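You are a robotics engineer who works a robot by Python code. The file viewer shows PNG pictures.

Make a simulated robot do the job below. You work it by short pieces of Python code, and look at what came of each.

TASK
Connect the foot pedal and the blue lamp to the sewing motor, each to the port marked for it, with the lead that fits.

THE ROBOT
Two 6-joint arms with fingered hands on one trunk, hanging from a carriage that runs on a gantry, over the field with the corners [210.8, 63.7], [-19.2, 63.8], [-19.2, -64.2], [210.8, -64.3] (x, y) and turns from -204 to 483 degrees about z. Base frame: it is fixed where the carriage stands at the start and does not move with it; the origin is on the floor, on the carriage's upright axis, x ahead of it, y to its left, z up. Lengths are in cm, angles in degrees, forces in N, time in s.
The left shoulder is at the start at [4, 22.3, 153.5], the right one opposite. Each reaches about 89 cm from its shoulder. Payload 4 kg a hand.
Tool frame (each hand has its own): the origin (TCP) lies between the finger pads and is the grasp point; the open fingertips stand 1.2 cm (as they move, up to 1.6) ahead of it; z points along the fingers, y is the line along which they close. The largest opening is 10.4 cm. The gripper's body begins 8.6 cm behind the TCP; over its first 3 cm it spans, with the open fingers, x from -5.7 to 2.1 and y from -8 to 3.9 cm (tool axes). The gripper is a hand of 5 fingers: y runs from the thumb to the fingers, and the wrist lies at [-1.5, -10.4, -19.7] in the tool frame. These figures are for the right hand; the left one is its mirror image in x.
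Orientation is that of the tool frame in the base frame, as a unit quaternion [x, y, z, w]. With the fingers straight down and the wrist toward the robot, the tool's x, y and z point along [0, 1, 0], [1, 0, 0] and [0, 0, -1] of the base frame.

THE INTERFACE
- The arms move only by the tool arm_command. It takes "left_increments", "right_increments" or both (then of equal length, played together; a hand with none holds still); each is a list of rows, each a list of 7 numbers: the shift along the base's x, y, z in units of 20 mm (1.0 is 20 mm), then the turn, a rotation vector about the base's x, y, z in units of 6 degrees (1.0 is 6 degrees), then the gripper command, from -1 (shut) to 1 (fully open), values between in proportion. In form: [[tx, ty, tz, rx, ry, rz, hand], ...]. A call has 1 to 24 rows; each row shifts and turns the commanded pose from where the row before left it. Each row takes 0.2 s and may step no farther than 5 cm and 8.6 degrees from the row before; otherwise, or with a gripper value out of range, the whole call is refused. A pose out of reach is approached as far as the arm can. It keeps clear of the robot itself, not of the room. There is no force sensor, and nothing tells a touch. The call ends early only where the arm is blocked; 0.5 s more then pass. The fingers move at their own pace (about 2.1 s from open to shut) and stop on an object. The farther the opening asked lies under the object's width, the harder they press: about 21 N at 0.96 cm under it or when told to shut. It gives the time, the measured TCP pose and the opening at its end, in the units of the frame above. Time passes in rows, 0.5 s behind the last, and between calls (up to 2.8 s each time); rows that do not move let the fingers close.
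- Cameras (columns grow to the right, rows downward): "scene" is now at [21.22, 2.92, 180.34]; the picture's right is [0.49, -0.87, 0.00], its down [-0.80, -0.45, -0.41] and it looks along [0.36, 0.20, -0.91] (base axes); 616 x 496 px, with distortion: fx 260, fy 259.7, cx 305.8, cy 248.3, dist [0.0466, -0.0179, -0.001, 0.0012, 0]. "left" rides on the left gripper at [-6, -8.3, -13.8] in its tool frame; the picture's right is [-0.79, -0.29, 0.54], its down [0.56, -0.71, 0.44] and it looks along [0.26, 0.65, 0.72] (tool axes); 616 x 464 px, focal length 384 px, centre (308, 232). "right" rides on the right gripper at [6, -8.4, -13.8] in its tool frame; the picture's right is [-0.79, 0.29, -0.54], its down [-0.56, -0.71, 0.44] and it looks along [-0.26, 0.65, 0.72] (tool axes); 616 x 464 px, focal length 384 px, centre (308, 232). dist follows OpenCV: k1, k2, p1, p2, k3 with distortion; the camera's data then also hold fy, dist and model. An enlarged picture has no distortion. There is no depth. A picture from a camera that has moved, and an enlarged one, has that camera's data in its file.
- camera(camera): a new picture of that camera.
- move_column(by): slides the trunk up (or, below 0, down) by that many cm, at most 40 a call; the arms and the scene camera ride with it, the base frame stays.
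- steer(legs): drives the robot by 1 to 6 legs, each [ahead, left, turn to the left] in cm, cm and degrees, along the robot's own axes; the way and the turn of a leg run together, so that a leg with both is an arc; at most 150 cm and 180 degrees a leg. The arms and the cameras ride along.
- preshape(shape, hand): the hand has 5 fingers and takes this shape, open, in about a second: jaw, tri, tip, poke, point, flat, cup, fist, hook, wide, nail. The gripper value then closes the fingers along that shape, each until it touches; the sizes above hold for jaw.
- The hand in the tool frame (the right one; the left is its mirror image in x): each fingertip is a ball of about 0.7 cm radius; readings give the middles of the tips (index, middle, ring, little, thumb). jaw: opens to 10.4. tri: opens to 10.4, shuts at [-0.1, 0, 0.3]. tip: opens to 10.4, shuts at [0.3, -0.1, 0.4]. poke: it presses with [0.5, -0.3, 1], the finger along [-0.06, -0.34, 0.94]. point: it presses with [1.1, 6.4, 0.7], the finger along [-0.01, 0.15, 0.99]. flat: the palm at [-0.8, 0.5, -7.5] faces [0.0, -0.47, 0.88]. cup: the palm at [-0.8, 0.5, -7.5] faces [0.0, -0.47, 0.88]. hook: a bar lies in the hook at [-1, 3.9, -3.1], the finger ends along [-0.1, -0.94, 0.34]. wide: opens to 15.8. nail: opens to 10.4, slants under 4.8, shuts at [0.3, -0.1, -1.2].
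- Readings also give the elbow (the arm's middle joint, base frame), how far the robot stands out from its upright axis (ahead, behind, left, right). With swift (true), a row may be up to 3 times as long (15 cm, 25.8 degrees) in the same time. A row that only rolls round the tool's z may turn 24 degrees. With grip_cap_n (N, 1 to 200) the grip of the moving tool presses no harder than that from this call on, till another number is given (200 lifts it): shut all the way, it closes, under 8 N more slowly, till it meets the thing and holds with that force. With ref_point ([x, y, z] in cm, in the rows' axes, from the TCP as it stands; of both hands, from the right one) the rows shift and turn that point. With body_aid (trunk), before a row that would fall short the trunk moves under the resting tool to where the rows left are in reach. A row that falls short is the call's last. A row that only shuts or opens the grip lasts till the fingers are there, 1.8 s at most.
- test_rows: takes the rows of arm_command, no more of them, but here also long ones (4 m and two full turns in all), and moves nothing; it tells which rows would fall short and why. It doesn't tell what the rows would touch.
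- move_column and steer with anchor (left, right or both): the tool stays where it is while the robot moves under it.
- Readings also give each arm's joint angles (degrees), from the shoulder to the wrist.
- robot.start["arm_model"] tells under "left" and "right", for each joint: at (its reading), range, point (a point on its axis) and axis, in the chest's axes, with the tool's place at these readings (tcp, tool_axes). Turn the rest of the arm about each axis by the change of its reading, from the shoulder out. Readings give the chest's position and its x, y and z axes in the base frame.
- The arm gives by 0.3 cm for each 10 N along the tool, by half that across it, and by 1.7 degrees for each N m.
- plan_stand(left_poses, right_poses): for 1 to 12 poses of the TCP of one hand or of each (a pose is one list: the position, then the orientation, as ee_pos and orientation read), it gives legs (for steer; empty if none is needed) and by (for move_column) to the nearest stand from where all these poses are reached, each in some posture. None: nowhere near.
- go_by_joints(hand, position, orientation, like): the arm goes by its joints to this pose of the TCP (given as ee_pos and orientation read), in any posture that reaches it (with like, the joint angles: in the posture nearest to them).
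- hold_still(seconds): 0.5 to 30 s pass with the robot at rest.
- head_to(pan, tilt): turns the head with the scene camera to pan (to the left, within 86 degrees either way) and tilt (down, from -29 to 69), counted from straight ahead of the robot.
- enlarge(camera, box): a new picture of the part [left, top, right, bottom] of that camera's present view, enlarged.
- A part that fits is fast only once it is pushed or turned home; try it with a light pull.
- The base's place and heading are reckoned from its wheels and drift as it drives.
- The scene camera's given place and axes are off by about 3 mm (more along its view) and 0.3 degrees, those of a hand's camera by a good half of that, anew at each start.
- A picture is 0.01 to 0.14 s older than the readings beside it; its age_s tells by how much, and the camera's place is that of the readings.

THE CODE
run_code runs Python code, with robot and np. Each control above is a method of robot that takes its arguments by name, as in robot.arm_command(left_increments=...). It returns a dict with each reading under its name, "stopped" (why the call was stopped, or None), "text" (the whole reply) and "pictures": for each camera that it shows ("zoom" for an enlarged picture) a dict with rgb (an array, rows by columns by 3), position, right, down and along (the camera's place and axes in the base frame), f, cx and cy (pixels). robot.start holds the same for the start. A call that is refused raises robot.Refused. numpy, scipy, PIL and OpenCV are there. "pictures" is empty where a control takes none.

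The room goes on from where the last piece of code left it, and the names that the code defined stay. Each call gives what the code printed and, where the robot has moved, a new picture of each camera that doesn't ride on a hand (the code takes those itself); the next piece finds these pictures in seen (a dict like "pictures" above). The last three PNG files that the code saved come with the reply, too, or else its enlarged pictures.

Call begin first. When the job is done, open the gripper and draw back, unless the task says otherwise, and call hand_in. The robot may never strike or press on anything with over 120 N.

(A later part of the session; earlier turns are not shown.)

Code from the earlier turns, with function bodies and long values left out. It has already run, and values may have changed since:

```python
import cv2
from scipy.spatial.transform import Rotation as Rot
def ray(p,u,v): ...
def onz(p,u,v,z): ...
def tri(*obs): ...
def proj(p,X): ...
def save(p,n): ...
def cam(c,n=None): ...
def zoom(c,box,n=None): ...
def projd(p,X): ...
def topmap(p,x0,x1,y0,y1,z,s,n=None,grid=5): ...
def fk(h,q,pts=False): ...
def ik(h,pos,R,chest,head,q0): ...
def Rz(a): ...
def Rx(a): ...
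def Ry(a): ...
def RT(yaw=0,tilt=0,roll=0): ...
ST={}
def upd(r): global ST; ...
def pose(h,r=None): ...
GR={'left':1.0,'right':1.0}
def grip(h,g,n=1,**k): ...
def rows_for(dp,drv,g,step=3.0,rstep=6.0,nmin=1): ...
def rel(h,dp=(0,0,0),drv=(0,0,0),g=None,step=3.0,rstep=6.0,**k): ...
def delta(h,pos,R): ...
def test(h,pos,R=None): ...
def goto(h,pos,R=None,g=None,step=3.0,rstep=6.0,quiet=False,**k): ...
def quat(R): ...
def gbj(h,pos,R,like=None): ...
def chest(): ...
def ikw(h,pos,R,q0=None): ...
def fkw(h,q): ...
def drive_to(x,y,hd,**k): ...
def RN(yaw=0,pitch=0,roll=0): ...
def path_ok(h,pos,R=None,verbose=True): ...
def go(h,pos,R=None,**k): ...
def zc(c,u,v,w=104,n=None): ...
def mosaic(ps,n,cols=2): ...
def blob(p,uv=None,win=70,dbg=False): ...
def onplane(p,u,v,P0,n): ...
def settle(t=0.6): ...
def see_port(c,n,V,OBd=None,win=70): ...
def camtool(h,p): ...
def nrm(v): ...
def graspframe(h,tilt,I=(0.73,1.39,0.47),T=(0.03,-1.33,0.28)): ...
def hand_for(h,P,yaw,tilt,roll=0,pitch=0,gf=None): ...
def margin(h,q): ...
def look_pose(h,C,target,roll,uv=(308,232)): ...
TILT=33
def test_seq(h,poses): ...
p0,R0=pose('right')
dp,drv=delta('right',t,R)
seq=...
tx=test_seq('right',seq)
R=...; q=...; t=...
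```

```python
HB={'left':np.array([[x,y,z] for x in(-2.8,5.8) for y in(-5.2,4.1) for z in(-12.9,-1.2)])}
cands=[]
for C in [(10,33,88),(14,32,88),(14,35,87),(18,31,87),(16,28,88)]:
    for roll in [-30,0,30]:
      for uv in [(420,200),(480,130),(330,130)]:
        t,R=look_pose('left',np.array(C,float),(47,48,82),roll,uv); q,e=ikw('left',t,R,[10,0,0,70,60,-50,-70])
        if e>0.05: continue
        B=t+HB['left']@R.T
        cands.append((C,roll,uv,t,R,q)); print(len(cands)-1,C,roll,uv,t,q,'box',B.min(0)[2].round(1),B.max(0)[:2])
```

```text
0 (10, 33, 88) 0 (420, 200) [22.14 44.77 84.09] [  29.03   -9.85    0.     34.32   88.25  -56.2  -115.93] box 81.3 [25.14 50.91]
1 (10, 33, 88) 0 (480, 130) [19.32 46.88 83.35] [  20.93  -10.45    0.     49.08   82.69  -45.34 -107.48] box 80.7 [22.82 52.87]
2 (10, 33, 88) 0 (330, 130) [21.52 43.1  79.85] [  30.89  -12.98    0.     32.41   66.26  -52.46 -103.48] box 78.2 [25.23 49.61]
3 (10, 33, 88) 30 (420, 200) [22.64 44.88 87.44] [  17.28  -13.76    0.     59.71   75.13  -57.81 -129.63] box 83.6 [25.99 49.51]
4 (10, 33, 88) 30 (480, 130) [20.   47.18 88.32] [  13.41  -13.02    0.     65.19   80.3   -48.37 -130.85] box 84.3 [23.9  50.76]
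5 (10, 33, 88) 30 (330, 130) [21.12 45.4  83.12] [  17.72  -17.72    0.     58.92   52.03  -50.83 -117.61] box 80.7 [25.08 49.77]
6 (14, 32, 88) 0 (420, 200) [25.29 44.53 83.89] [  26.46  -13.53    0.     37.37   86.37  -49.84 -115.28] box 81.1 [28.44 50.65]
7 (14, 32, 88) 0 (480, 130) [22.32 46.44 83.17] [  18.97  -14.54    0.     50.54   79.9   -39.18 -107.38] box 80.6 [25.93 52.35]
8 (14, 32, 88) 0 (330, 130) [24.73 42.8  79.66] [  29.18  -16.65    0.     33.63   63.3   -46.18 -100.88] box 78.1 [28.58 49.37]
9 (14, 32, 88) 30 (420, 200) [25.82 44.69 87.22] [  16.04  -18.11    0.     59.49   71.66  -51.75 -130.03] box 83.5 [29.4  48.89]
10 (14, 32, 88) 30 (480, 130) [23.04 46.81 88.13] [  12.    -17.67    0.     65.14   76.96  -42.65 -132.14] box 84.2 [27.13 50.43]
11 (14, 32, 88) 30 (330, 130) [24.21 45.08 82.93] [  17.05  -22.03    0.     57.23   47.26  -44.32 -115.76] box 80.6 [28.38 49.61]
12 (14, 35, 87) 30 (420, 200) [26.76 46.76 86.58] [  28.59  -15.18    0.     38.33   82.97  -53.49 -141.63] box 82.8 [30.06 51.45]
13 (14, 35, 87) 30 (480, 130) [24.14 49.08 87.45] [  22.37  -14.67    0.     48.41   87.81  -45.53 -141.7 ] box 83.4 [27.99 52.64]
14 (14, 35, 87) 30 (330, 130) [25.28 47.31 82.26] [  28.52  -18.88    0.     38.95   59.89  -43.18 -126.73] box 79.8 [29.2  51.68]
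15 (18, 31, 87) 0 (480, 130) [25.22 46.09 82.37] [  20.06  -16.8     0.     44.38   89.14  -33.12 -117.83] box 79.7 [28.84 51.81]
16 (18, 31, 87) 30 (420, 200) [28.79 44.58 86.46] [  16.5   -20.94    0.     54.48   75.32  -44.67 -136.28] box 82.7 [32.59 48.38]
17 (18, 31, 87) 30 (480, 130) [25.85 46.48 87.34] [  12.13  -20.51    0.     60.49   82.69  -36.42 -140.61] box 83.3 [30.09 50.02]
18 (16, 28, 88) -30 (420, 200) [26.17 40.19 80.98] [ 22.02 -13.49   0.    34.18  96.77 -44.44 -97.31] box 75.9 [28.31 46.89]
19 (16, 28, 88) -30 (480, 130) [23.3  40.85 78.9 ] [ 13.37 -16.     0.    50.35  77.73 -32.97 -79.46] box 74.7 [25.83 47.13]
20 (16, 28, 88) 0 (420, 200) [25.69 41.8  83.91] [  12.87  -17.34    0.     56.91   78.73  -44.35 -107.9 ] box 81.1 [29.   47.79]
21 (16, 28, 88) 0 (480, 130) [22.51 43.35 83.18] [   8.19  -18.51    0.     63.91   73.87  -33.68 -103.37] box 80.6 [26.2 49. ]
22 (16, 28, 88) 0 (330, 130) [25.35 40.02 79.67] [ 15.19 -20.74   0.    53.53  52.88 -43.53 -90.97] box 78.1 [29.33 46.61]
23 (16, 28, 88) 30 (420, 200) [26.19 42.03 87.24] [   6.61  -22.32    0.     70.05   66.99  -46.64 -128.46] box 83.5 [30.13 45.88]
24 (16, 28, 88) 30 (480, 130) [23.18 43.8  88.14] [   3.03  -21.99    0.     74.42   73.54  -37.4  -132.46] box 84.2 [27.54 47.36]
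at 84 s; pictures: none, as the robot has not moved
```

```python
t,R=look_pose('left',np.array((10,33,88.5),float),(47,48,82),12,(470,140))
seq=[(t+np.array([-4,0,8]),R),(t,R)]
tx=test_seq('left',seq);print(tx)
if 'fall short' not in tx:
    go('left',*seq[0]);go('left',*seq[1],step=2); settle(); VL=cam('left','a'); zl=zc('left',*proj(VL,(45,42,83)),200,'b')
```

```text
left hand would fall short: row 1, 2 (row 1: the arm would meet the robot's body; short by 21.4 cm and 43.0 degrees; another posture of the arm reaches the last pose; with body_aid the robot looks for a place from which the rows are in reach)
left fingertips at the last pose, as now bent (base frame): [[16.9, 43.3, 89.2], [16.0, 44.7, 89.5], [14.7, 45.7, 90.0], [13.7, 46.8, 90.5], [21.2, 44.7, 87.8]]
at 84 s; pictures: scene
```

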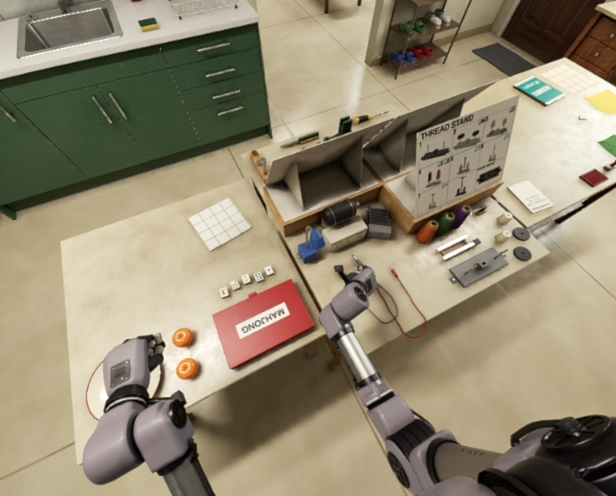

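```python
p0,R0=pose('left')
seq=[(p0+np.array([3,14,-8]),R0),(t+np.array([-6,2,6]),R),(t,R)]
q=ST['left_joint angles']
for a,b in seq:
    q,e=ikw('left',a,b,q);print(a,q,round(e,2))
tx=test_seq('left',seq);print(tx)
if 'fall short' not in tx:
    go('left',*seq[0]);go('left',*seq[1]);go('left',*seq[2],step=2); settle(); VL=cam('left','a'); zl=zc('left',*proj(VL,(45,42,83)),200,'b')
```

```text
[-8.74 50.89 95.01] [  5.75  -7.41   0.    92.61  -6.9  -36.39  -0.6 ] 0.0
[13.86 48.99 91.62] [ 14.62  -7.69   0.    74.62  71.22 -53.52 -96.83] 0.0
[19.86 46.99 85.62] [  17.62  -11.93    0.     57.49   78.36  -47.63 -113.8 ] 0.0
left hand would fall short: row 3 (row 3: the arm would meet the robot's body; short by 2.5 cm and 0.0 degrees; another posture of the arm reaches the last pose; with body_aid the robot looks for a place from which the rows are in reach)
left fingertips at the last pose, as now bent (base frame): [[16.9, 43.3, 89.2], [16.0, 44.7, 89.5], [14.7, 45.7, 90.0], [13.7, 46.8, 90.5], [21.2, 44.7, 87.8]]
at 84 s; pictures: scene
```

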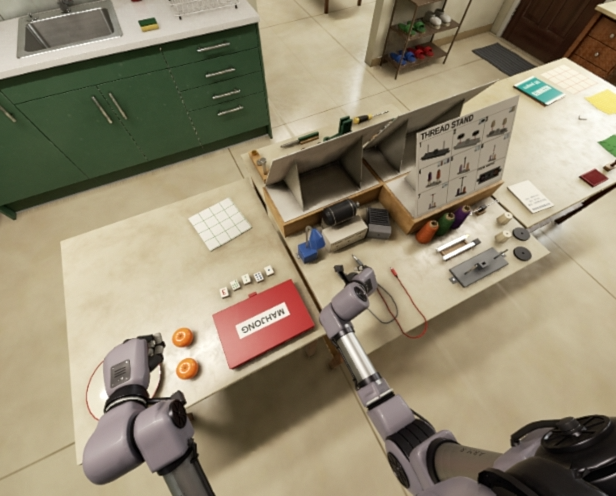

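```python
t,R=look_pose('left',np.array((7,33.5,88.5),float),(47,48,82),8,(470,140))
seq=[(p0+np.array([3,14,-8]),R0),(t+np.array([-5,2,6]),R),(t,R)]
tx=test_seq('left',seq);print(tx)
if 'fall short' not in tx:
    go('left',*seq[0]);go('left',*seq[1]);go('left',*seq[2],step=2); settle(); VL=cam('left','a'); zl=zc('left',*proj(VL,(45,42,83)),200,'b')
```

```text
every row is in reach
left fingertips at the last pose, as now bent (base frame): [[14.2, 43.6, 88.8], [13.3, 45.0, 89.0], [12.0, 46.1, 89.4], [11.0, 47.3, 89.8], [18.5, 44.8, 87.5]]
left at [-8.55 50.69 94.96] err [-0.19  0.2   0.05] [0. 0. 0.] q [5.5, -7.7, 0.0, 93.0, -7.0, -36.6, -0.8]
left at [12.08 49.05 91.11] err [ 0.25 -0.02  0.02] [-0.26 -0.11  0.1 ] q [16.5, -4.6, 0.0, 72.1, 74.9, -56.2, -94.5]
left at [17.52 47.13 85.3 ] err [-0.19 -0.1  -0.17] [ 0.49  0.1  -0.12] q [19.3, -8.6, 0.0, 55.8, 80.6, -51.4, -109.4]
at 90 s; pictures: scene, a.png, b.png
```

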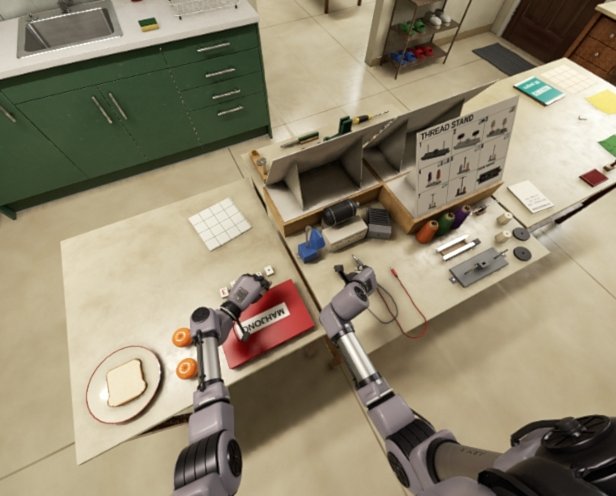

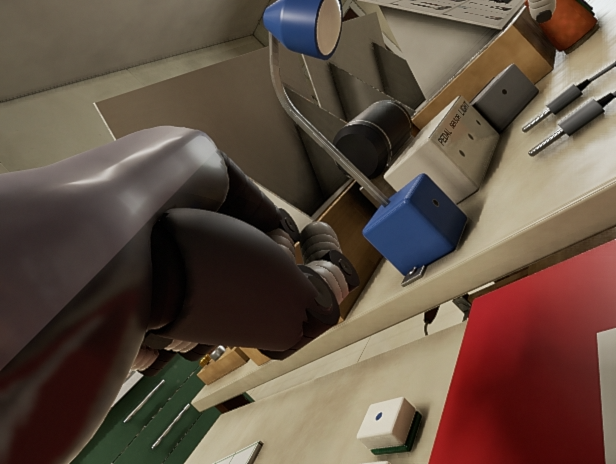

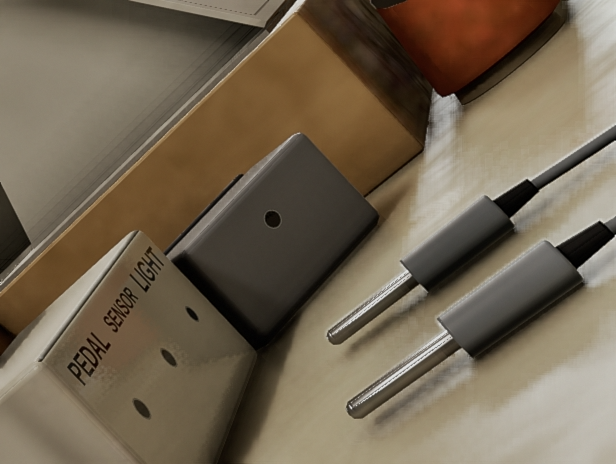

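```python
def upright(p,X,half,N=600,up=(0,0,1),right=None):
    o=p['position'];d=np.array(X,float)-o;D=np.linalg.norm(d);d/=D
    if right is None: rt=nrm(np.cross(d,up))
    else: right=np.array(right,float); rt=nrm(right-(right@d)*d)
    dn=np.cross(d,rt); f=N/2*D/half
    u,v=np.meshgrid(np.arange(N)-N/2,np.arange(N)-N/2)
    uv=projd(p,o+d*10+(u[...,None]*rt+v[...,None]*dn)*10/f).astype(np.float32)
    return dict(rgb=cv2.remap(p['rgb'],uv[...,0],uv[...,1],cv2.INTER_CUBIC),position=o,right=rt,down=dn,along=d,f=f,cx=N/2,cy=N/2)
def view(c,X,half,N=600,right=None):
    V=cam(c); uv=projd(V,X); z=(np.array(X)-V['position'])@V['along']; D=np.linalg.norm(np.array(X)-V['position'])
    w=min(600,max(103,2*half*V['f']/z*1.55*(D/z)))
    return upright(zc(c,*uv,w),X,half,N,right=right)
def ticks(p,pts=(),step=50):
    im=p['rgb'].copy();N=im.shape[0]
    for i in range(0,N,step):
        cv2.line(im,(i,0),(i,6),(255,255,0),1);cv2.line(im,(0,i),(6,i),(255,255,0),1)
        if i%100==0: cv2.putText(im,str(i),(i+2,17),0,0.4,(255,255,0),1);cv2.putText(im,str(i),(8,i+4),0,0.4,(255,255,0),1)
    for X in pts:
        u,v=proj(p,X); cv2.drawMarker(im,(int(round(u)),int(round(v))),(0,255,0),cv2.MARKER_CROSS,9,1)
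    return im
t,R=look_pose('left',np.array((7,33.5,88.5),float),(46,44,83),8,(470,160))
go('left',t,R,step=2); settle()
def tips(h):
    t,R=pose(h); return t+np.array(ST[h+'_fingertips'])@R.T
a=view('left',(44,37,85),9);b=view('right',(43.5,41,78.8),4.5,right=(0,-1,0));c_=view('left',(43.5,41,78.8),4.5);d_=view('left',(47.2,49.8,81.6),3)
mosaic([ticks(a,tips('right')),ticks(b),ticks(c_),ticks(d_)],'a')
print(tips('right'))
```

```text
left at [18.96 45.97 85.84] err [ 0.   -0.18  0.01] [-0.04 -0.19 -0.18] q [22.2, -8.1, 0.0, 50.2, 84.7, -57.7, -114.5]
[[46.5  36.94 87.17]
 [43.99 32.98 90.68]
 [43.56 31.16 90.62]
 [43.03 29.58 90.2 ]
 [42.04 36.63 87.22]]
at 92 s; pictures: scene, a.png
```

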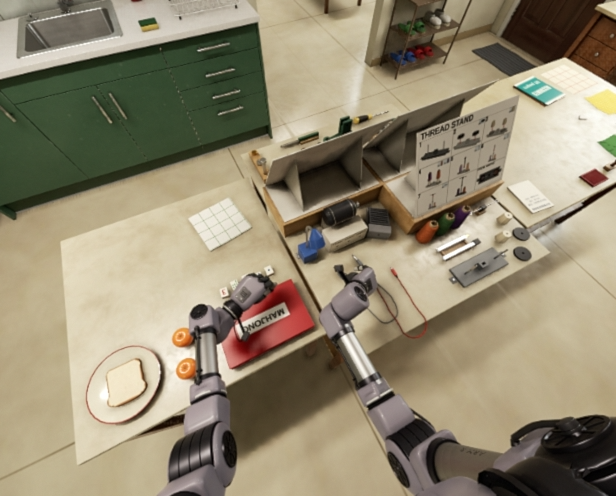

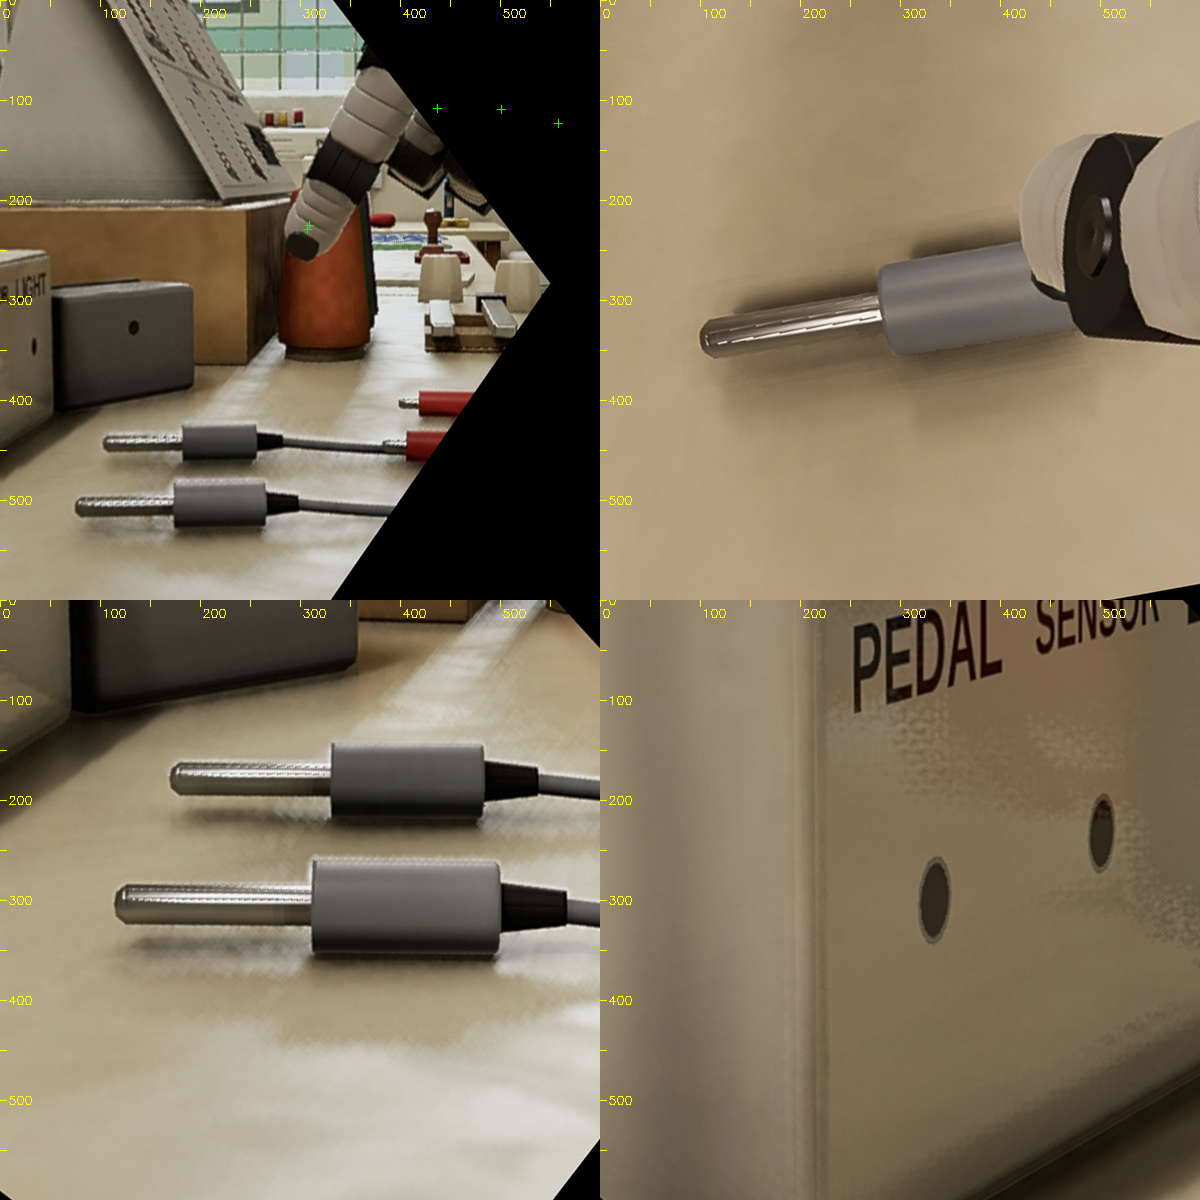

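```python
tip,e1=tri((b,99,339),(c_,114,304)); fr,e2=tri((b,285,310),(c_,312,306))
print(tip,e1,fr,e2,np.linalg.norm(tip-fr)); ax=nrm(tip-fr); yaw=np.degrees(np.arctan2(-ax[0],ax[1])); print(ax,yaw)
def rayline(p,u,v,P0,a):
    o,d=ray(p,u,v); s=np.linalg.lstsq(np.c_[a,-d],o-P0,rcond=None)[0]; return s[0]
print('rear',rayline(c_,499,308,fr,ax))
P=fr-ax*1.75; P[2]=fr[2]
t,R=hand_for('right',P+[0,0,2.2],yaw,TILT)
go('right',t,R,step=1.5); settle()
a=view('left',P+[0,0,1],4.5);b2=view('right',P+[0,0,1],4.5,right=(0,-1,0))
T=tips('right');print(P,T[[0,4]],T[[0,4]].mean(0))
mosaic([ticks(a,[T[0],T[4],P]),ticks(b2,[T[0],T[4],P,tip,fr])],'a')
```

```text
[42.9  43.93 78.81] [0.21 0.21] [43.36 41.   78.8 ] [0.22 0.22] 2.9622333527779134
[-0.16  0.99  0.  ] 8.986727421372324
rear -2.9975288246825706
right at [43.62 38.87 81.04] err [-0.06 -0.12  0.07] [-0.22 -0.08 -0.01] q [0.4, -7.3, 0.0, 70.0, -54.6, -53.8, 132.2]
[43.63 39.27 78.8 ] [[45.84 39.43 80.88]
 [41.38 39.2  80.95]] [43.61 39.31 80.92]
at 94 s; pictures: scene, a.png
```

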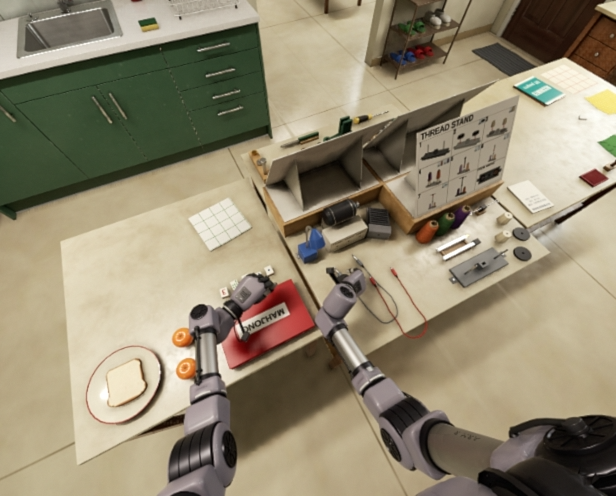

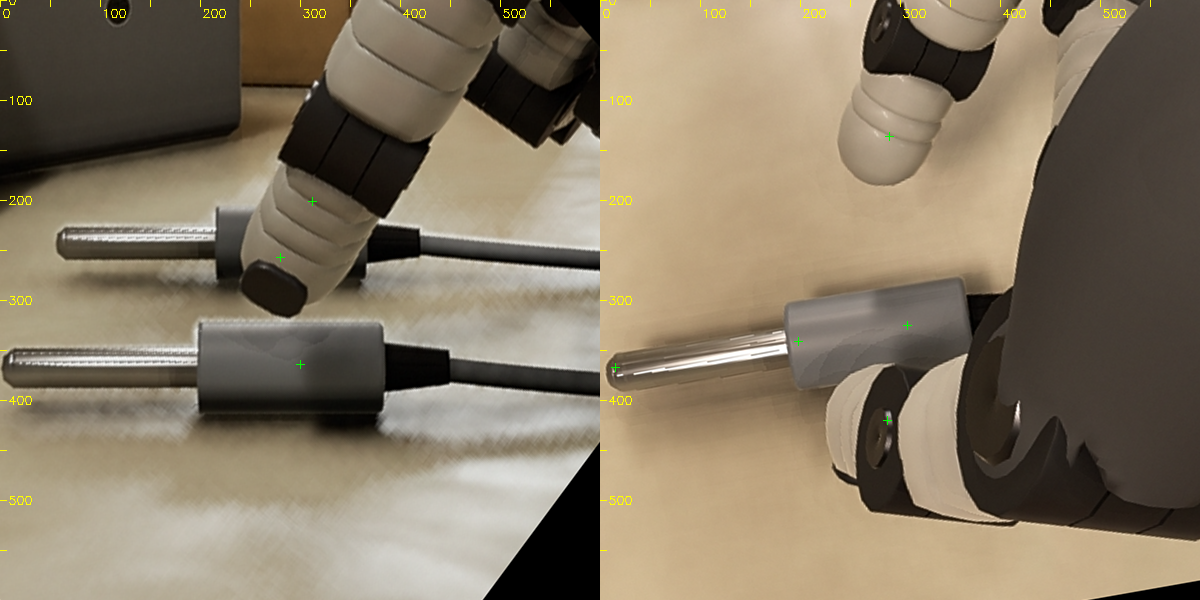

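```python
T=tips('right'); dz=79.05-T[[0,4],2].mean()
rel('right',(0,0.05,dz),g=-0.55,step=0.7); settle()
def chk(X,half=4,pts=None,n='a',rr=(0,-1,0)):
    T=tips('right'); pts=[T[0],T[4]] if pts is None else pts
    a=view('left',X,half);b=view('right',X,half,right=rr); mosaic([ticks(a,pts),ticks(b,pts)],n); return a,b
T=tips('right');print(T[[0,4]],ST['right_gripper_width'])
a,b=chk(P+[0,1,0.3])
```

```text
[[45.54 39.49 79.15]
 [41.79 39.24 79.16]] 2.04
at 95 s; pictures: scene, a.png
```

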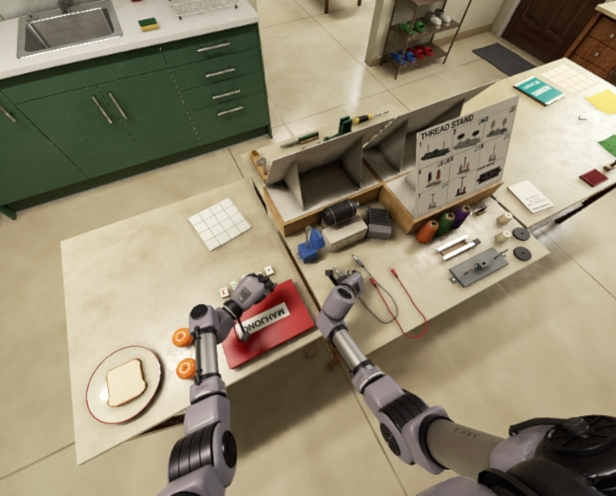

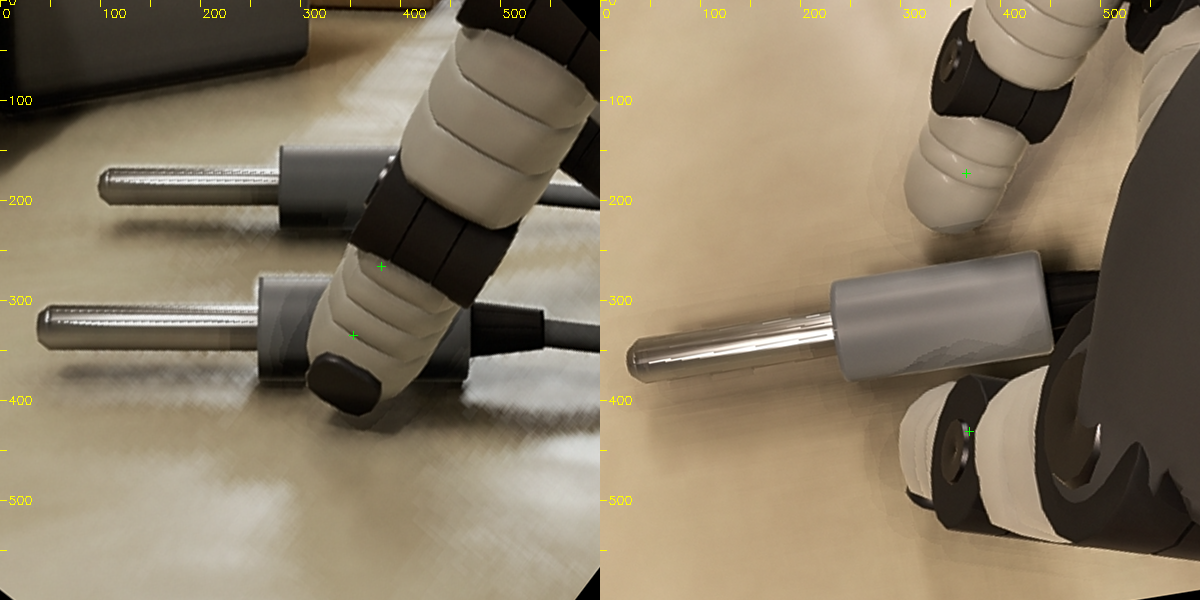

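```python
rel('right',(0,-0.15,-0.05),step=0.5)
grip('right',-1,3,grip_cap_n=7); print(ST['right_gripper_width'],tips('right')[[0,4]])
grip('right',-1,3,grip_cap_n=20); print(ST['right_gripper_width'],tips('right')[[0,4]],ST['right_fingertips'])
a,b=chk(P+[0,1,0.3])
```

```text
0.76 [[44.65 39.43 79.11]
 [42.28 39.04 78.94]]
0.64 [[44.53 39.5  79.31]
 [42.5  38.77 79.1 ]] [[0.65, 0.92, 0.34], [-1.06, -0.14, -5.79], [-2.68, -0.42, -6.55], [-4.25, -0.75, -7.03], [-0.32, -1.0, 0.16]]
at 98 s; pictures: scene, a.png
```

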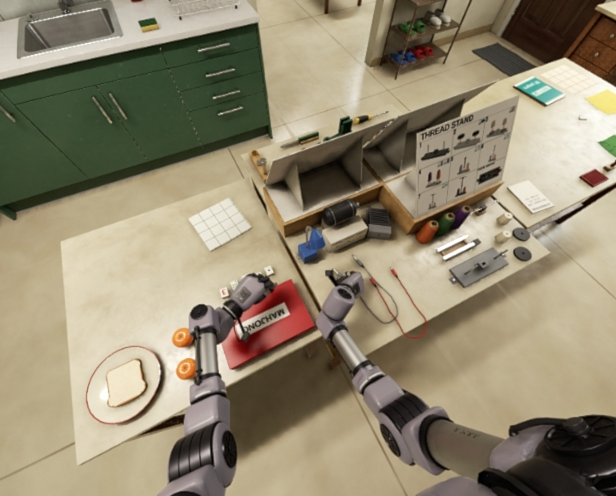

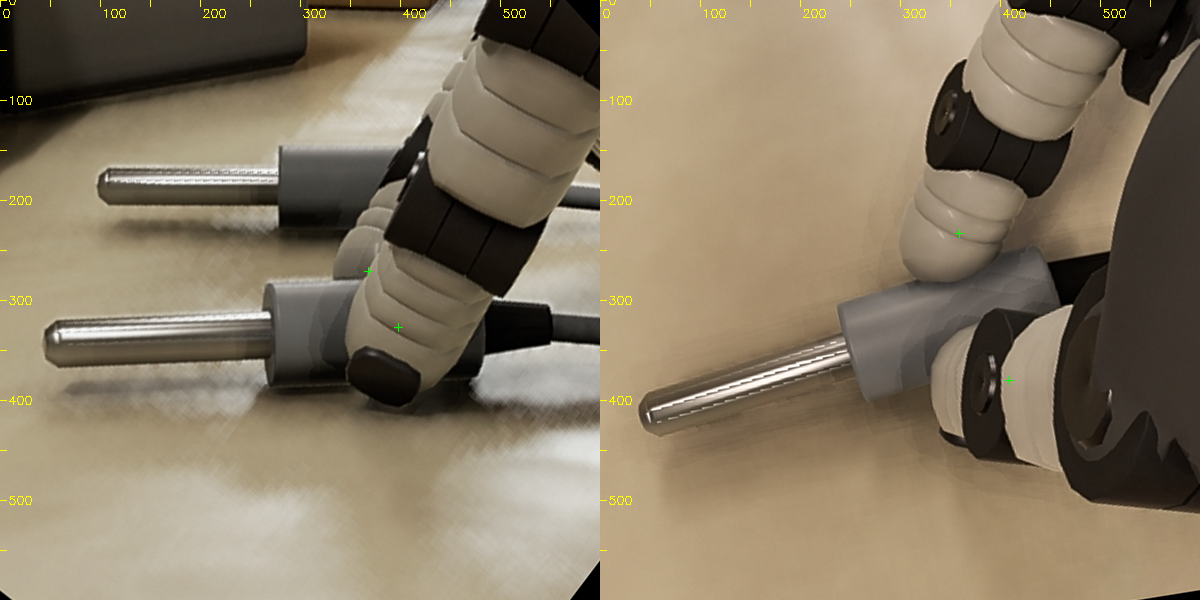

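```python
rel('right',(0,0,1.2),step=0.6); print(ST['right_gripper_width'],ST['right_fingertips'][0],ST['right_fingertips'][4])
rel('right',(0,0,1.6),step=0.8); settle(2); print(ST['right_gripper_width'],ST['right_fingertips'][0],ST['right_fingertips'][4])
T=tips('right');M=T[[0,4]].mean(0);print(M)
a,b=chk(M+[-0.4,1.3,0])
```

```text
0.64 [0.62, 0.98, 0.35] [0.16, -1.15, 0.31]
0.61 [0.62, 0.98, 0.35] [-0.06, -1.04, 0.31]
[43.6  39.19 81.84]
at 102 s; pictures: scene, a.png
```

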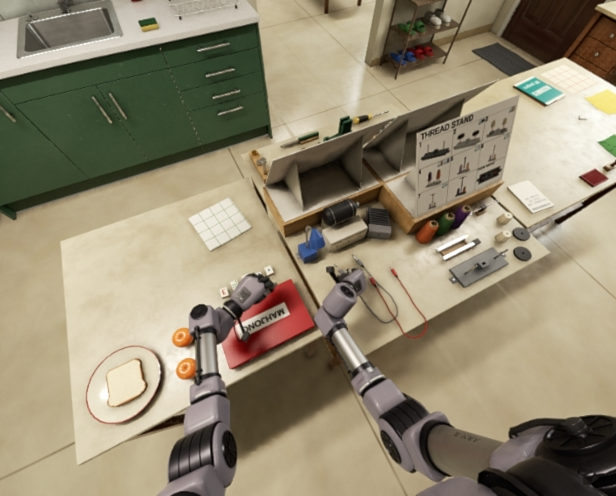

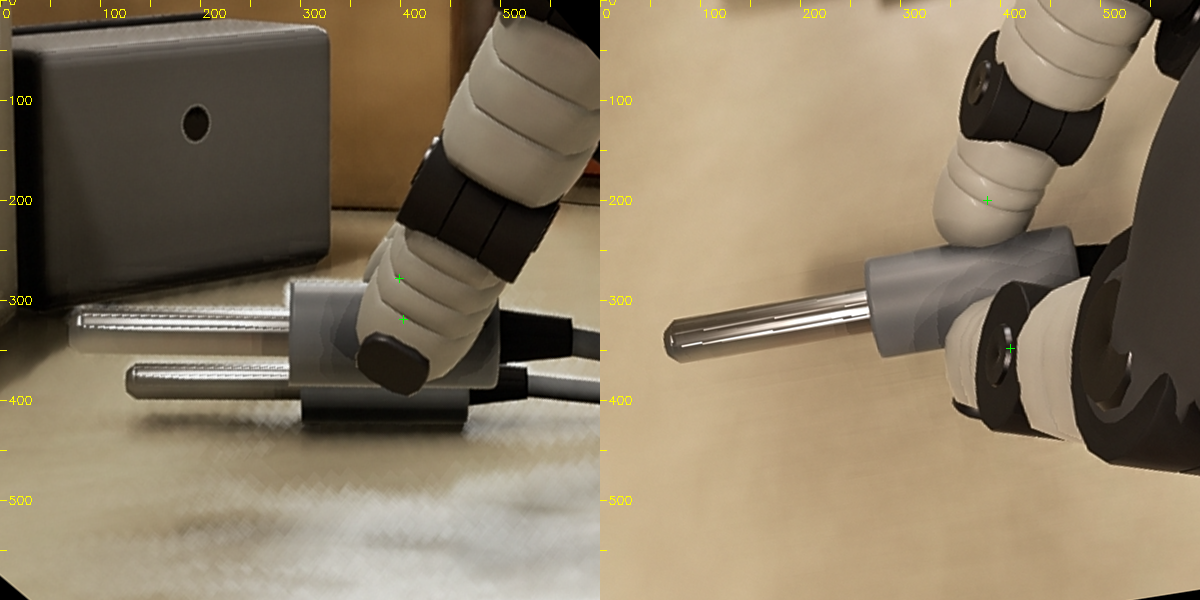

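```python
tip,e1=tri((b,63,342),(a,69,328)); fr,e2=tri((b,272,307),(a,289,334))
ax=nrm(tip-fr); print(tip,e1,fr,e2,ax,np.degrees(np.arctan2(-ax[0],ax[1])),np.degrees(np.arcsin(ax[2])))
ims=[]
for i in range(4):
    settle(1.0); print(ST['right_gripper_width'],ST['right_fingertips'][0],ST['right_fingertips'][4],pose('right')[0])
    ims.append(ticks(view('right',M+[-0.4,1.3,0],4,right=(0,-1,0))))
mosaic(ims,'a')
```

```text
[42.73 43.71 81.48] [0.17 0.17] [43.31 40.82 81.37] [0.16 0.16] [-0.2   0.98  0.04] 11.440982404366727 2.1568589627407087
0.61 [0.62, 0.98, 0.35] [-0.06, -1.04, 0.31] [43.6  38.77 81.95]
0.61 [0.62, 0.98, 0.35] [-0.06, -1.04, 0.31] [43.6  38.77 81.95]
0.84 [0.62, 0.98, 0.35] [0.1, -1.1, 0.27] [43.6  38.77 81.96]
0.84 [0.55, 0.98, 0.32] [0.02, -1.11, 0.32] [43.6  38.78 81.95]
at 106 s; pictures: scene, a.png
```

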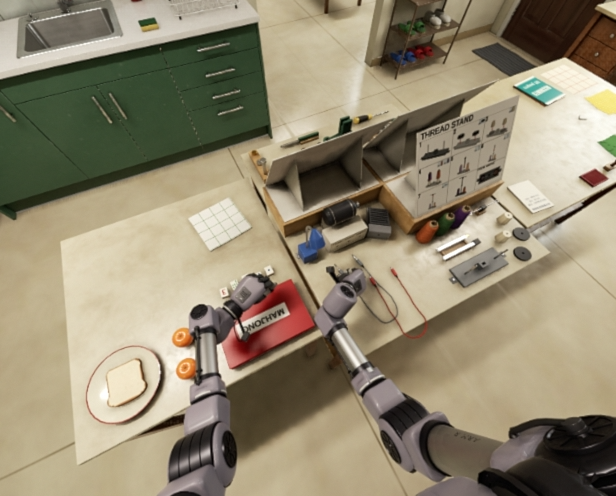

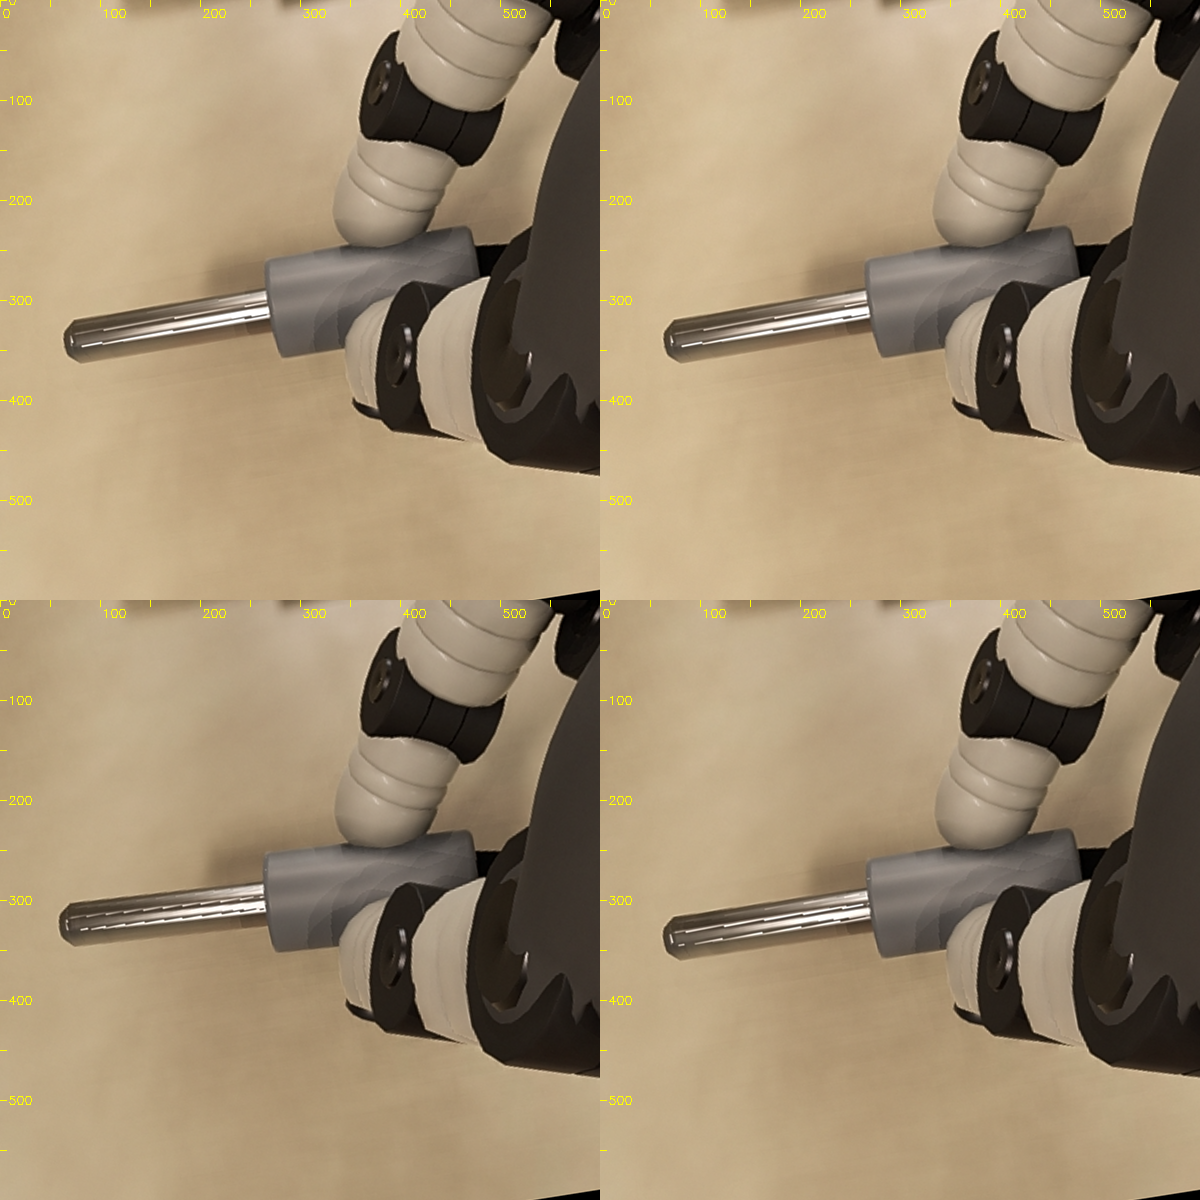

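```python
BOX=[150,230,330,366]
def pin_pic(): return zoom('right',BOX)
z0=pin_pic(); save(z0,'a')
uv=proj(z0,tip+np.array([0.0,0.15,0])); print(uv)
def track(zz,z0,uv,w=30):
    u,v=int(uv[0]),int(uv[1]); tm=z0['rgb'][v-w:v+w,u-w//2:u+int(1.5*w)]
    m=cv2.matchTemplate(zz['rgb'],tm,cv2.TM_CCOEFF_NORMED); j=np.unravel_index(m.argmax(),m.shape)
    return (int(j[1]-(u-w//2)),int(j[0]-(v-w)),round(float(m.max()),2))
def watch(n=8,dt=0.5):
    out=[]
    for i in range(n):
        settle(dt); out.append((track(pin_pic(),z0,uv),ST['right_gripper_width'],ST['right_fingertips'][4][0]))
    print(out)
watch(10)
grip('right',-1,2,grip_cap_n=12); watch(10)
```

```text
[126.93 277.99]
[((0, 0, 1.0), 0.84, 0.02), ((0, 0, 1.0), 0.84, 0.02), ((0, 0, 1.0), 0.84, 0.02), ((0, 0, 1.0), 0.84, 0.02), ((0, 2, 0.85), 0.68, 0.0), ((0, 4, 0.85), 0.68, 0.0), ((0, 4, 0.85), 0.68, 0.0), ((0, 4, 0.86), 0.68, 0.0), ((0, 4, 0.85), 0.68, 0.0), ((0, 4, 0.85), 0.71, -0.02)]
[((50, 46, 0.75), 0.0, -0.27), ((50, 46, 0.75), 0.0, -0.27), ((50, 46, 0.75), 0.0, -0.27), ((50, 46, 0.75), 0.0, -0.27), ((50, 46, 0.75), 0.0, -0.27), ((50, 46, 0.74), 0.0, -0.27), ((50, 46, 0.75), 0.0, -0.27), ((50, 46, 0.75), 0.0, -0.27), ((50, 46, 0.75), 0.0, -0.27), ((50, 46, 0.75), 0.0, -0.27)]
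at 118 s; pictures: scene, a.png
```

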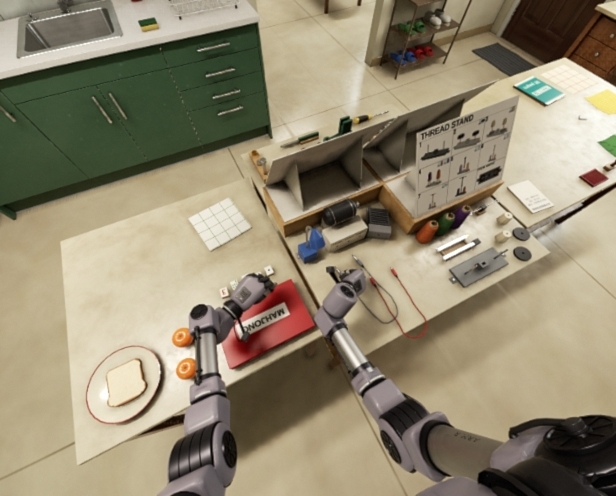

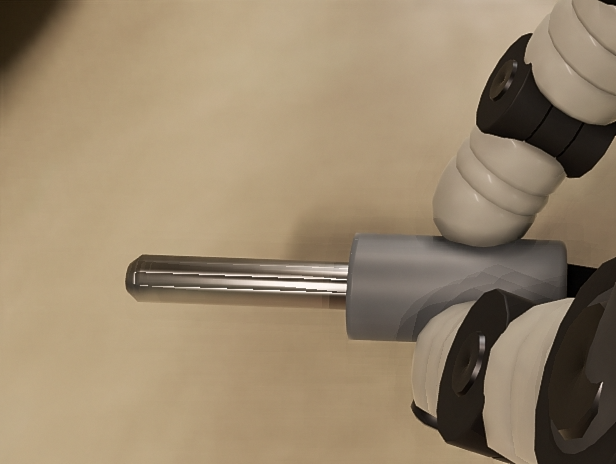

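```python
print(ST['right_fingertips'])
a,b=chk(M+[-0.4,1.3,-1.5],6)
```

```text
[[0.58, 0.21, 0.31], [-1.09, -0.29, -5.94], [-2.7, -0.36, -6.65], [-4.32, -0.73, -7.08], [-0.27, -0.29, 0.2]]
at 118 s; pictures: a.png
```

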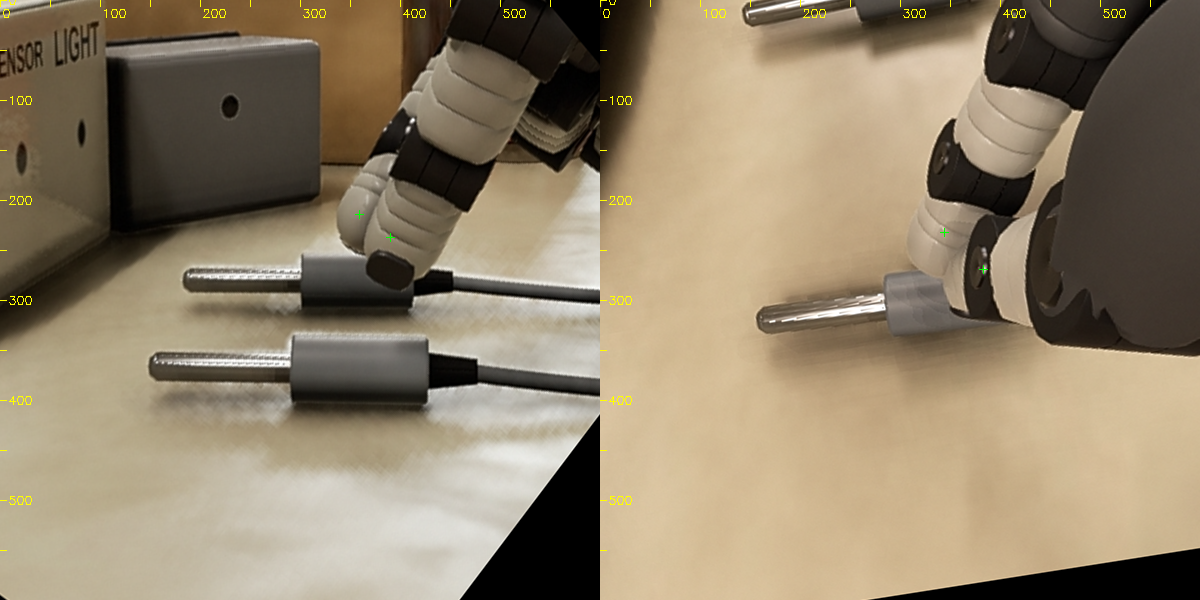

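```python
grip('right',-0.5,2,grip_cap_n=200); settle()
print(ST['right_gripper_width'],ST['right_fingertips'])
a,b=chk(np.array([43.4,40.8,78.8]),4.5,pts=[])
```

```text
2.37 [[0.76, 1.91, 0.46], [-0.94, -0.41, -4.71], [-2.55, -0.71, -5.52], [-4.23, -0.93, -6.24], [-0.02, -2.15, 0.27]]
at 120 s; pictures: scene, a.png
```

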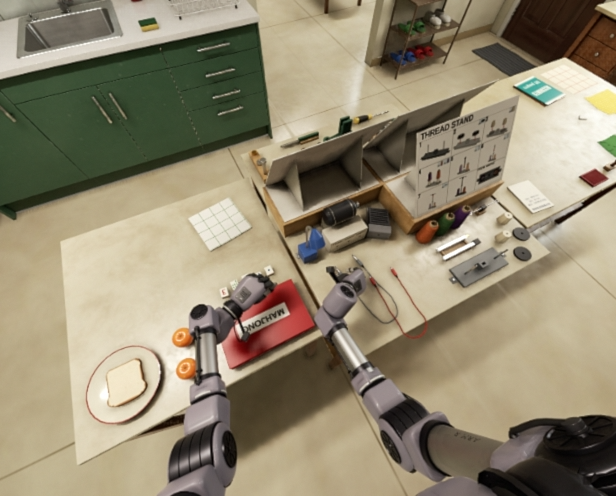

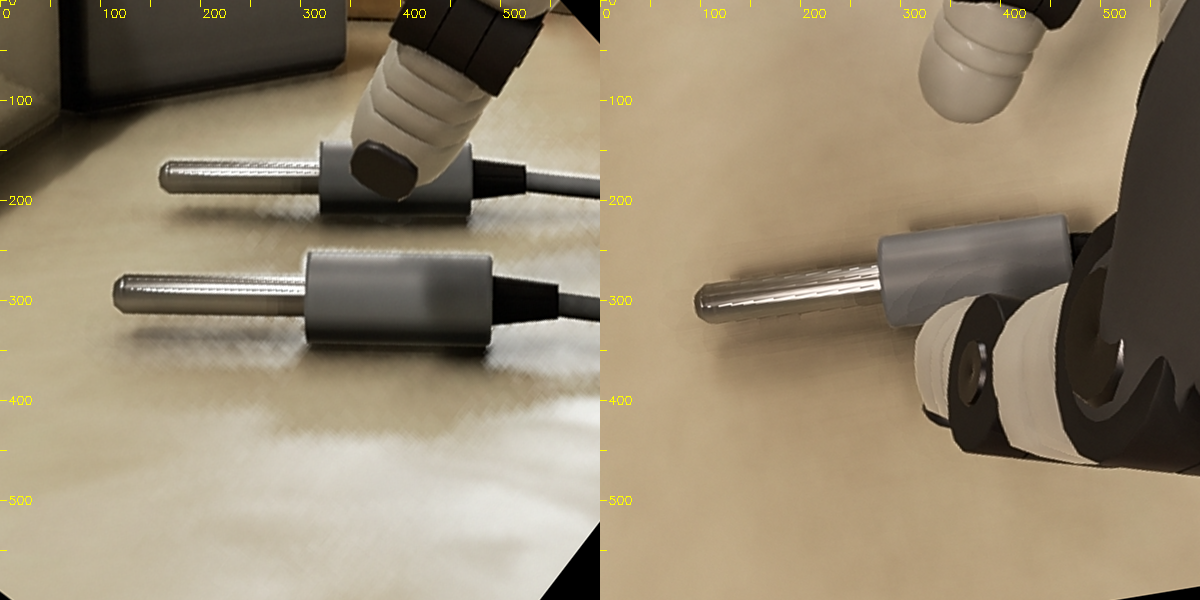

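```python
tip,e1=tri((b,93,304),(a,112,294)); fr,e2=tri((b,283,281),(a,305,299)); ax=nrm(tip-fr); yaw=np.degrees(np.arctan2(-ax[0],ax[1])); print(tip,fr,yaw)
P=fr-ax*1.8; P[2]=78.8
t,R=hand_for('right',P+[0,0,1.2],yaw,TILT); go('right',t,R,step=1)
T=tips('right');M=T[[0,4]].mean(0); rel('right',np.r_[(P-M)[:2],78.85-M[2]],step=0.5); print(tips('right')[[0,4]],pose('right')[0])
grip('right',-0.88,3); print(ST['right_gripper_width'],ST['right_fingertips'][0],ST['right_fingertips'][4],tips('right')[[0,4]])
rel('right',(0,0,0.8),step=0.4); 
z0=pin_pic(); save(z0,'b'); uv=(130,280)
watch(10)
a,b=chk(P+[0,1,0.6])
```

```text
[43.35 43.87 78.79] [43.74 40.94 78.74] 7.646815874748613
right at [43.86 38.69 79.97] err [ 0.04 -0.05  0.14] [ 0.09  0.2  -0.35] q [1.0, -7.0, 0.0, 67.0, -56.1, -53.3, 135.1]
[[46.12 39.13 79.05]
 [41.99 38.81 79.1 ]] [44.13 38.45 79.17]
0.95 [0.68, 0.89, 0.29] [0.01, -1.29, 0.25] [[45.09 39.11 79.26]
 [42.84 38.76 79.1 ]]
[((0, -5, 0.95), 0.64, 0.02), ((0, -6, 0.93), 0.7, 0.02), ((1, -12, 0.85), 0.91, 0.02), ((3, -16, 0.85), 0.83, -0.02), ((3, -16, 0.85), 0.83, -0.02), ((3, -16, 0.85), 0.83, -0.02), ((3, -16, 0.85), 0.83, -0.02), ((3, -16, 0.85), 0.83, -0.02), ((3, -16, 0.85), 0.83, -0.02), ((3, -16, 0.85), 0.83, -0.02)]
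at 129 s; pictures: scene, b.png, a.png
```

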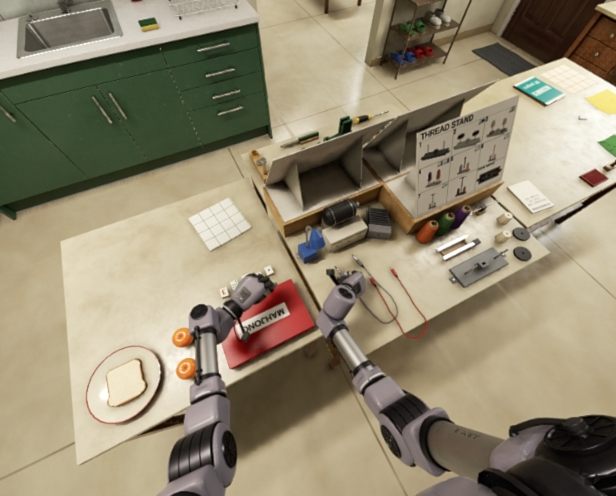

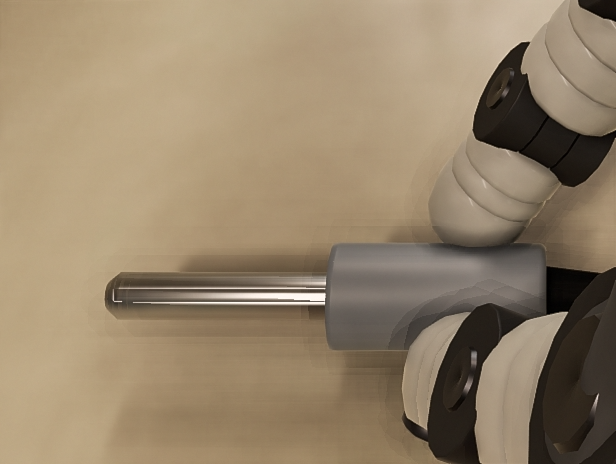

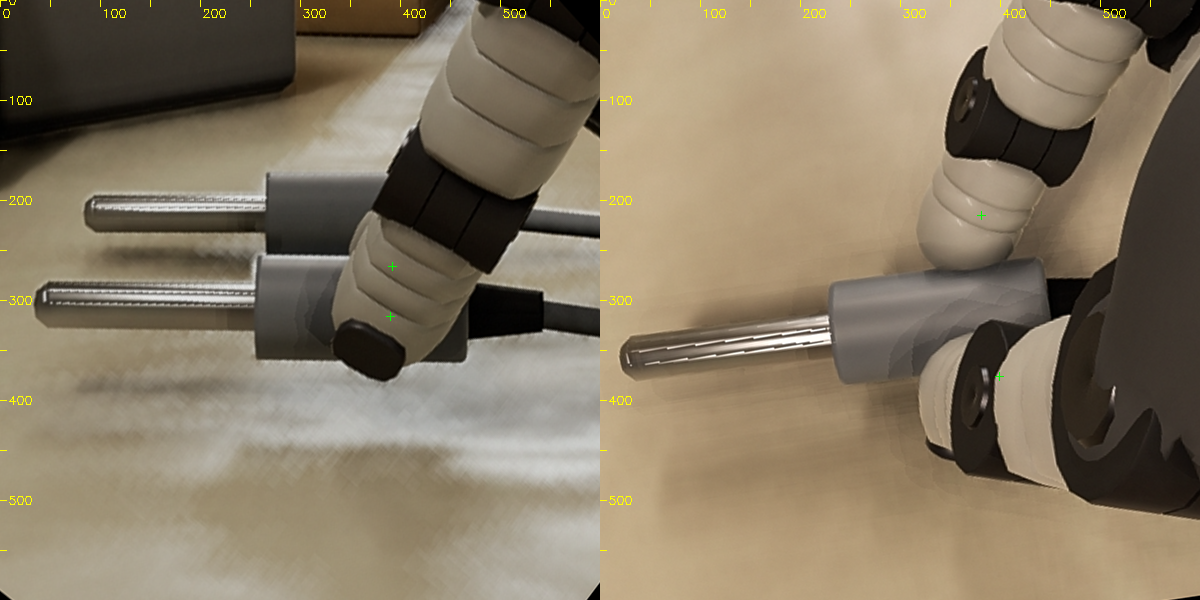

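```python
def ang(ax): return np.degrees(np.arctan2(-ax[0],ax[1])),np.degrees(np.arcsin(ax[2]))
tip,e1=tri((b,19,358),(a,35,304)); fr,e2=tri((b,234,334),(a,256,307)); ax=nrm(tip-fr); print(tip,e1,fr,e2,ang(ax))
def to_tool(h,X): t,R=pose(h); return R.T@(X-t)
def to_world(h,x): t,R=pose(h); return t+R@x
HOLD=dict(tip=to_tool('right',tip),ax=pose('right')[1].T@ax)
def minrot(a,b):
    c=np.cross(a,b);s=np.linalg.norm(c); return Rot.from_rotvec(c/max(s,1e-12)*np.arctan2(s,a@b)).as_matrix()
def plug_pose(h,tipw,axw):
    t,R=pose(h); R2=minrot(R@HOLD['ax'],nrm(axw))@R; return np.array(tipw)-R2@HOLD['tip'],R2
rel('right',(0,0,2.4),step=0.8)
port=np.array([47.18,49.7,81.6])
go('right',*plug_pose('right',port+[0,-1.3,0],(0,1,0)),step=1,rstep=2); settle(1.5)
print(ST['right_gripper_width'])
a,b=chk(port+[0,-2,0],3.5,pts=[])
```

```text
[43.09 43.74 79.46] [0.18 0.18] [43.48 40.83 79.43] [0.17 0.17] (np.float64(7.606112548890063), np.float64(0.6703752784196476))
right at [47.52 43.14 82.12] err [-0.05 -0.09 -0.21] [-0.02 -0.08  0.18] q [11.1, -4.2, 0.0, 59.4, -51.6, -60.3, 137.7]
0.83
at 133 s; pictures: scene, a.png
```

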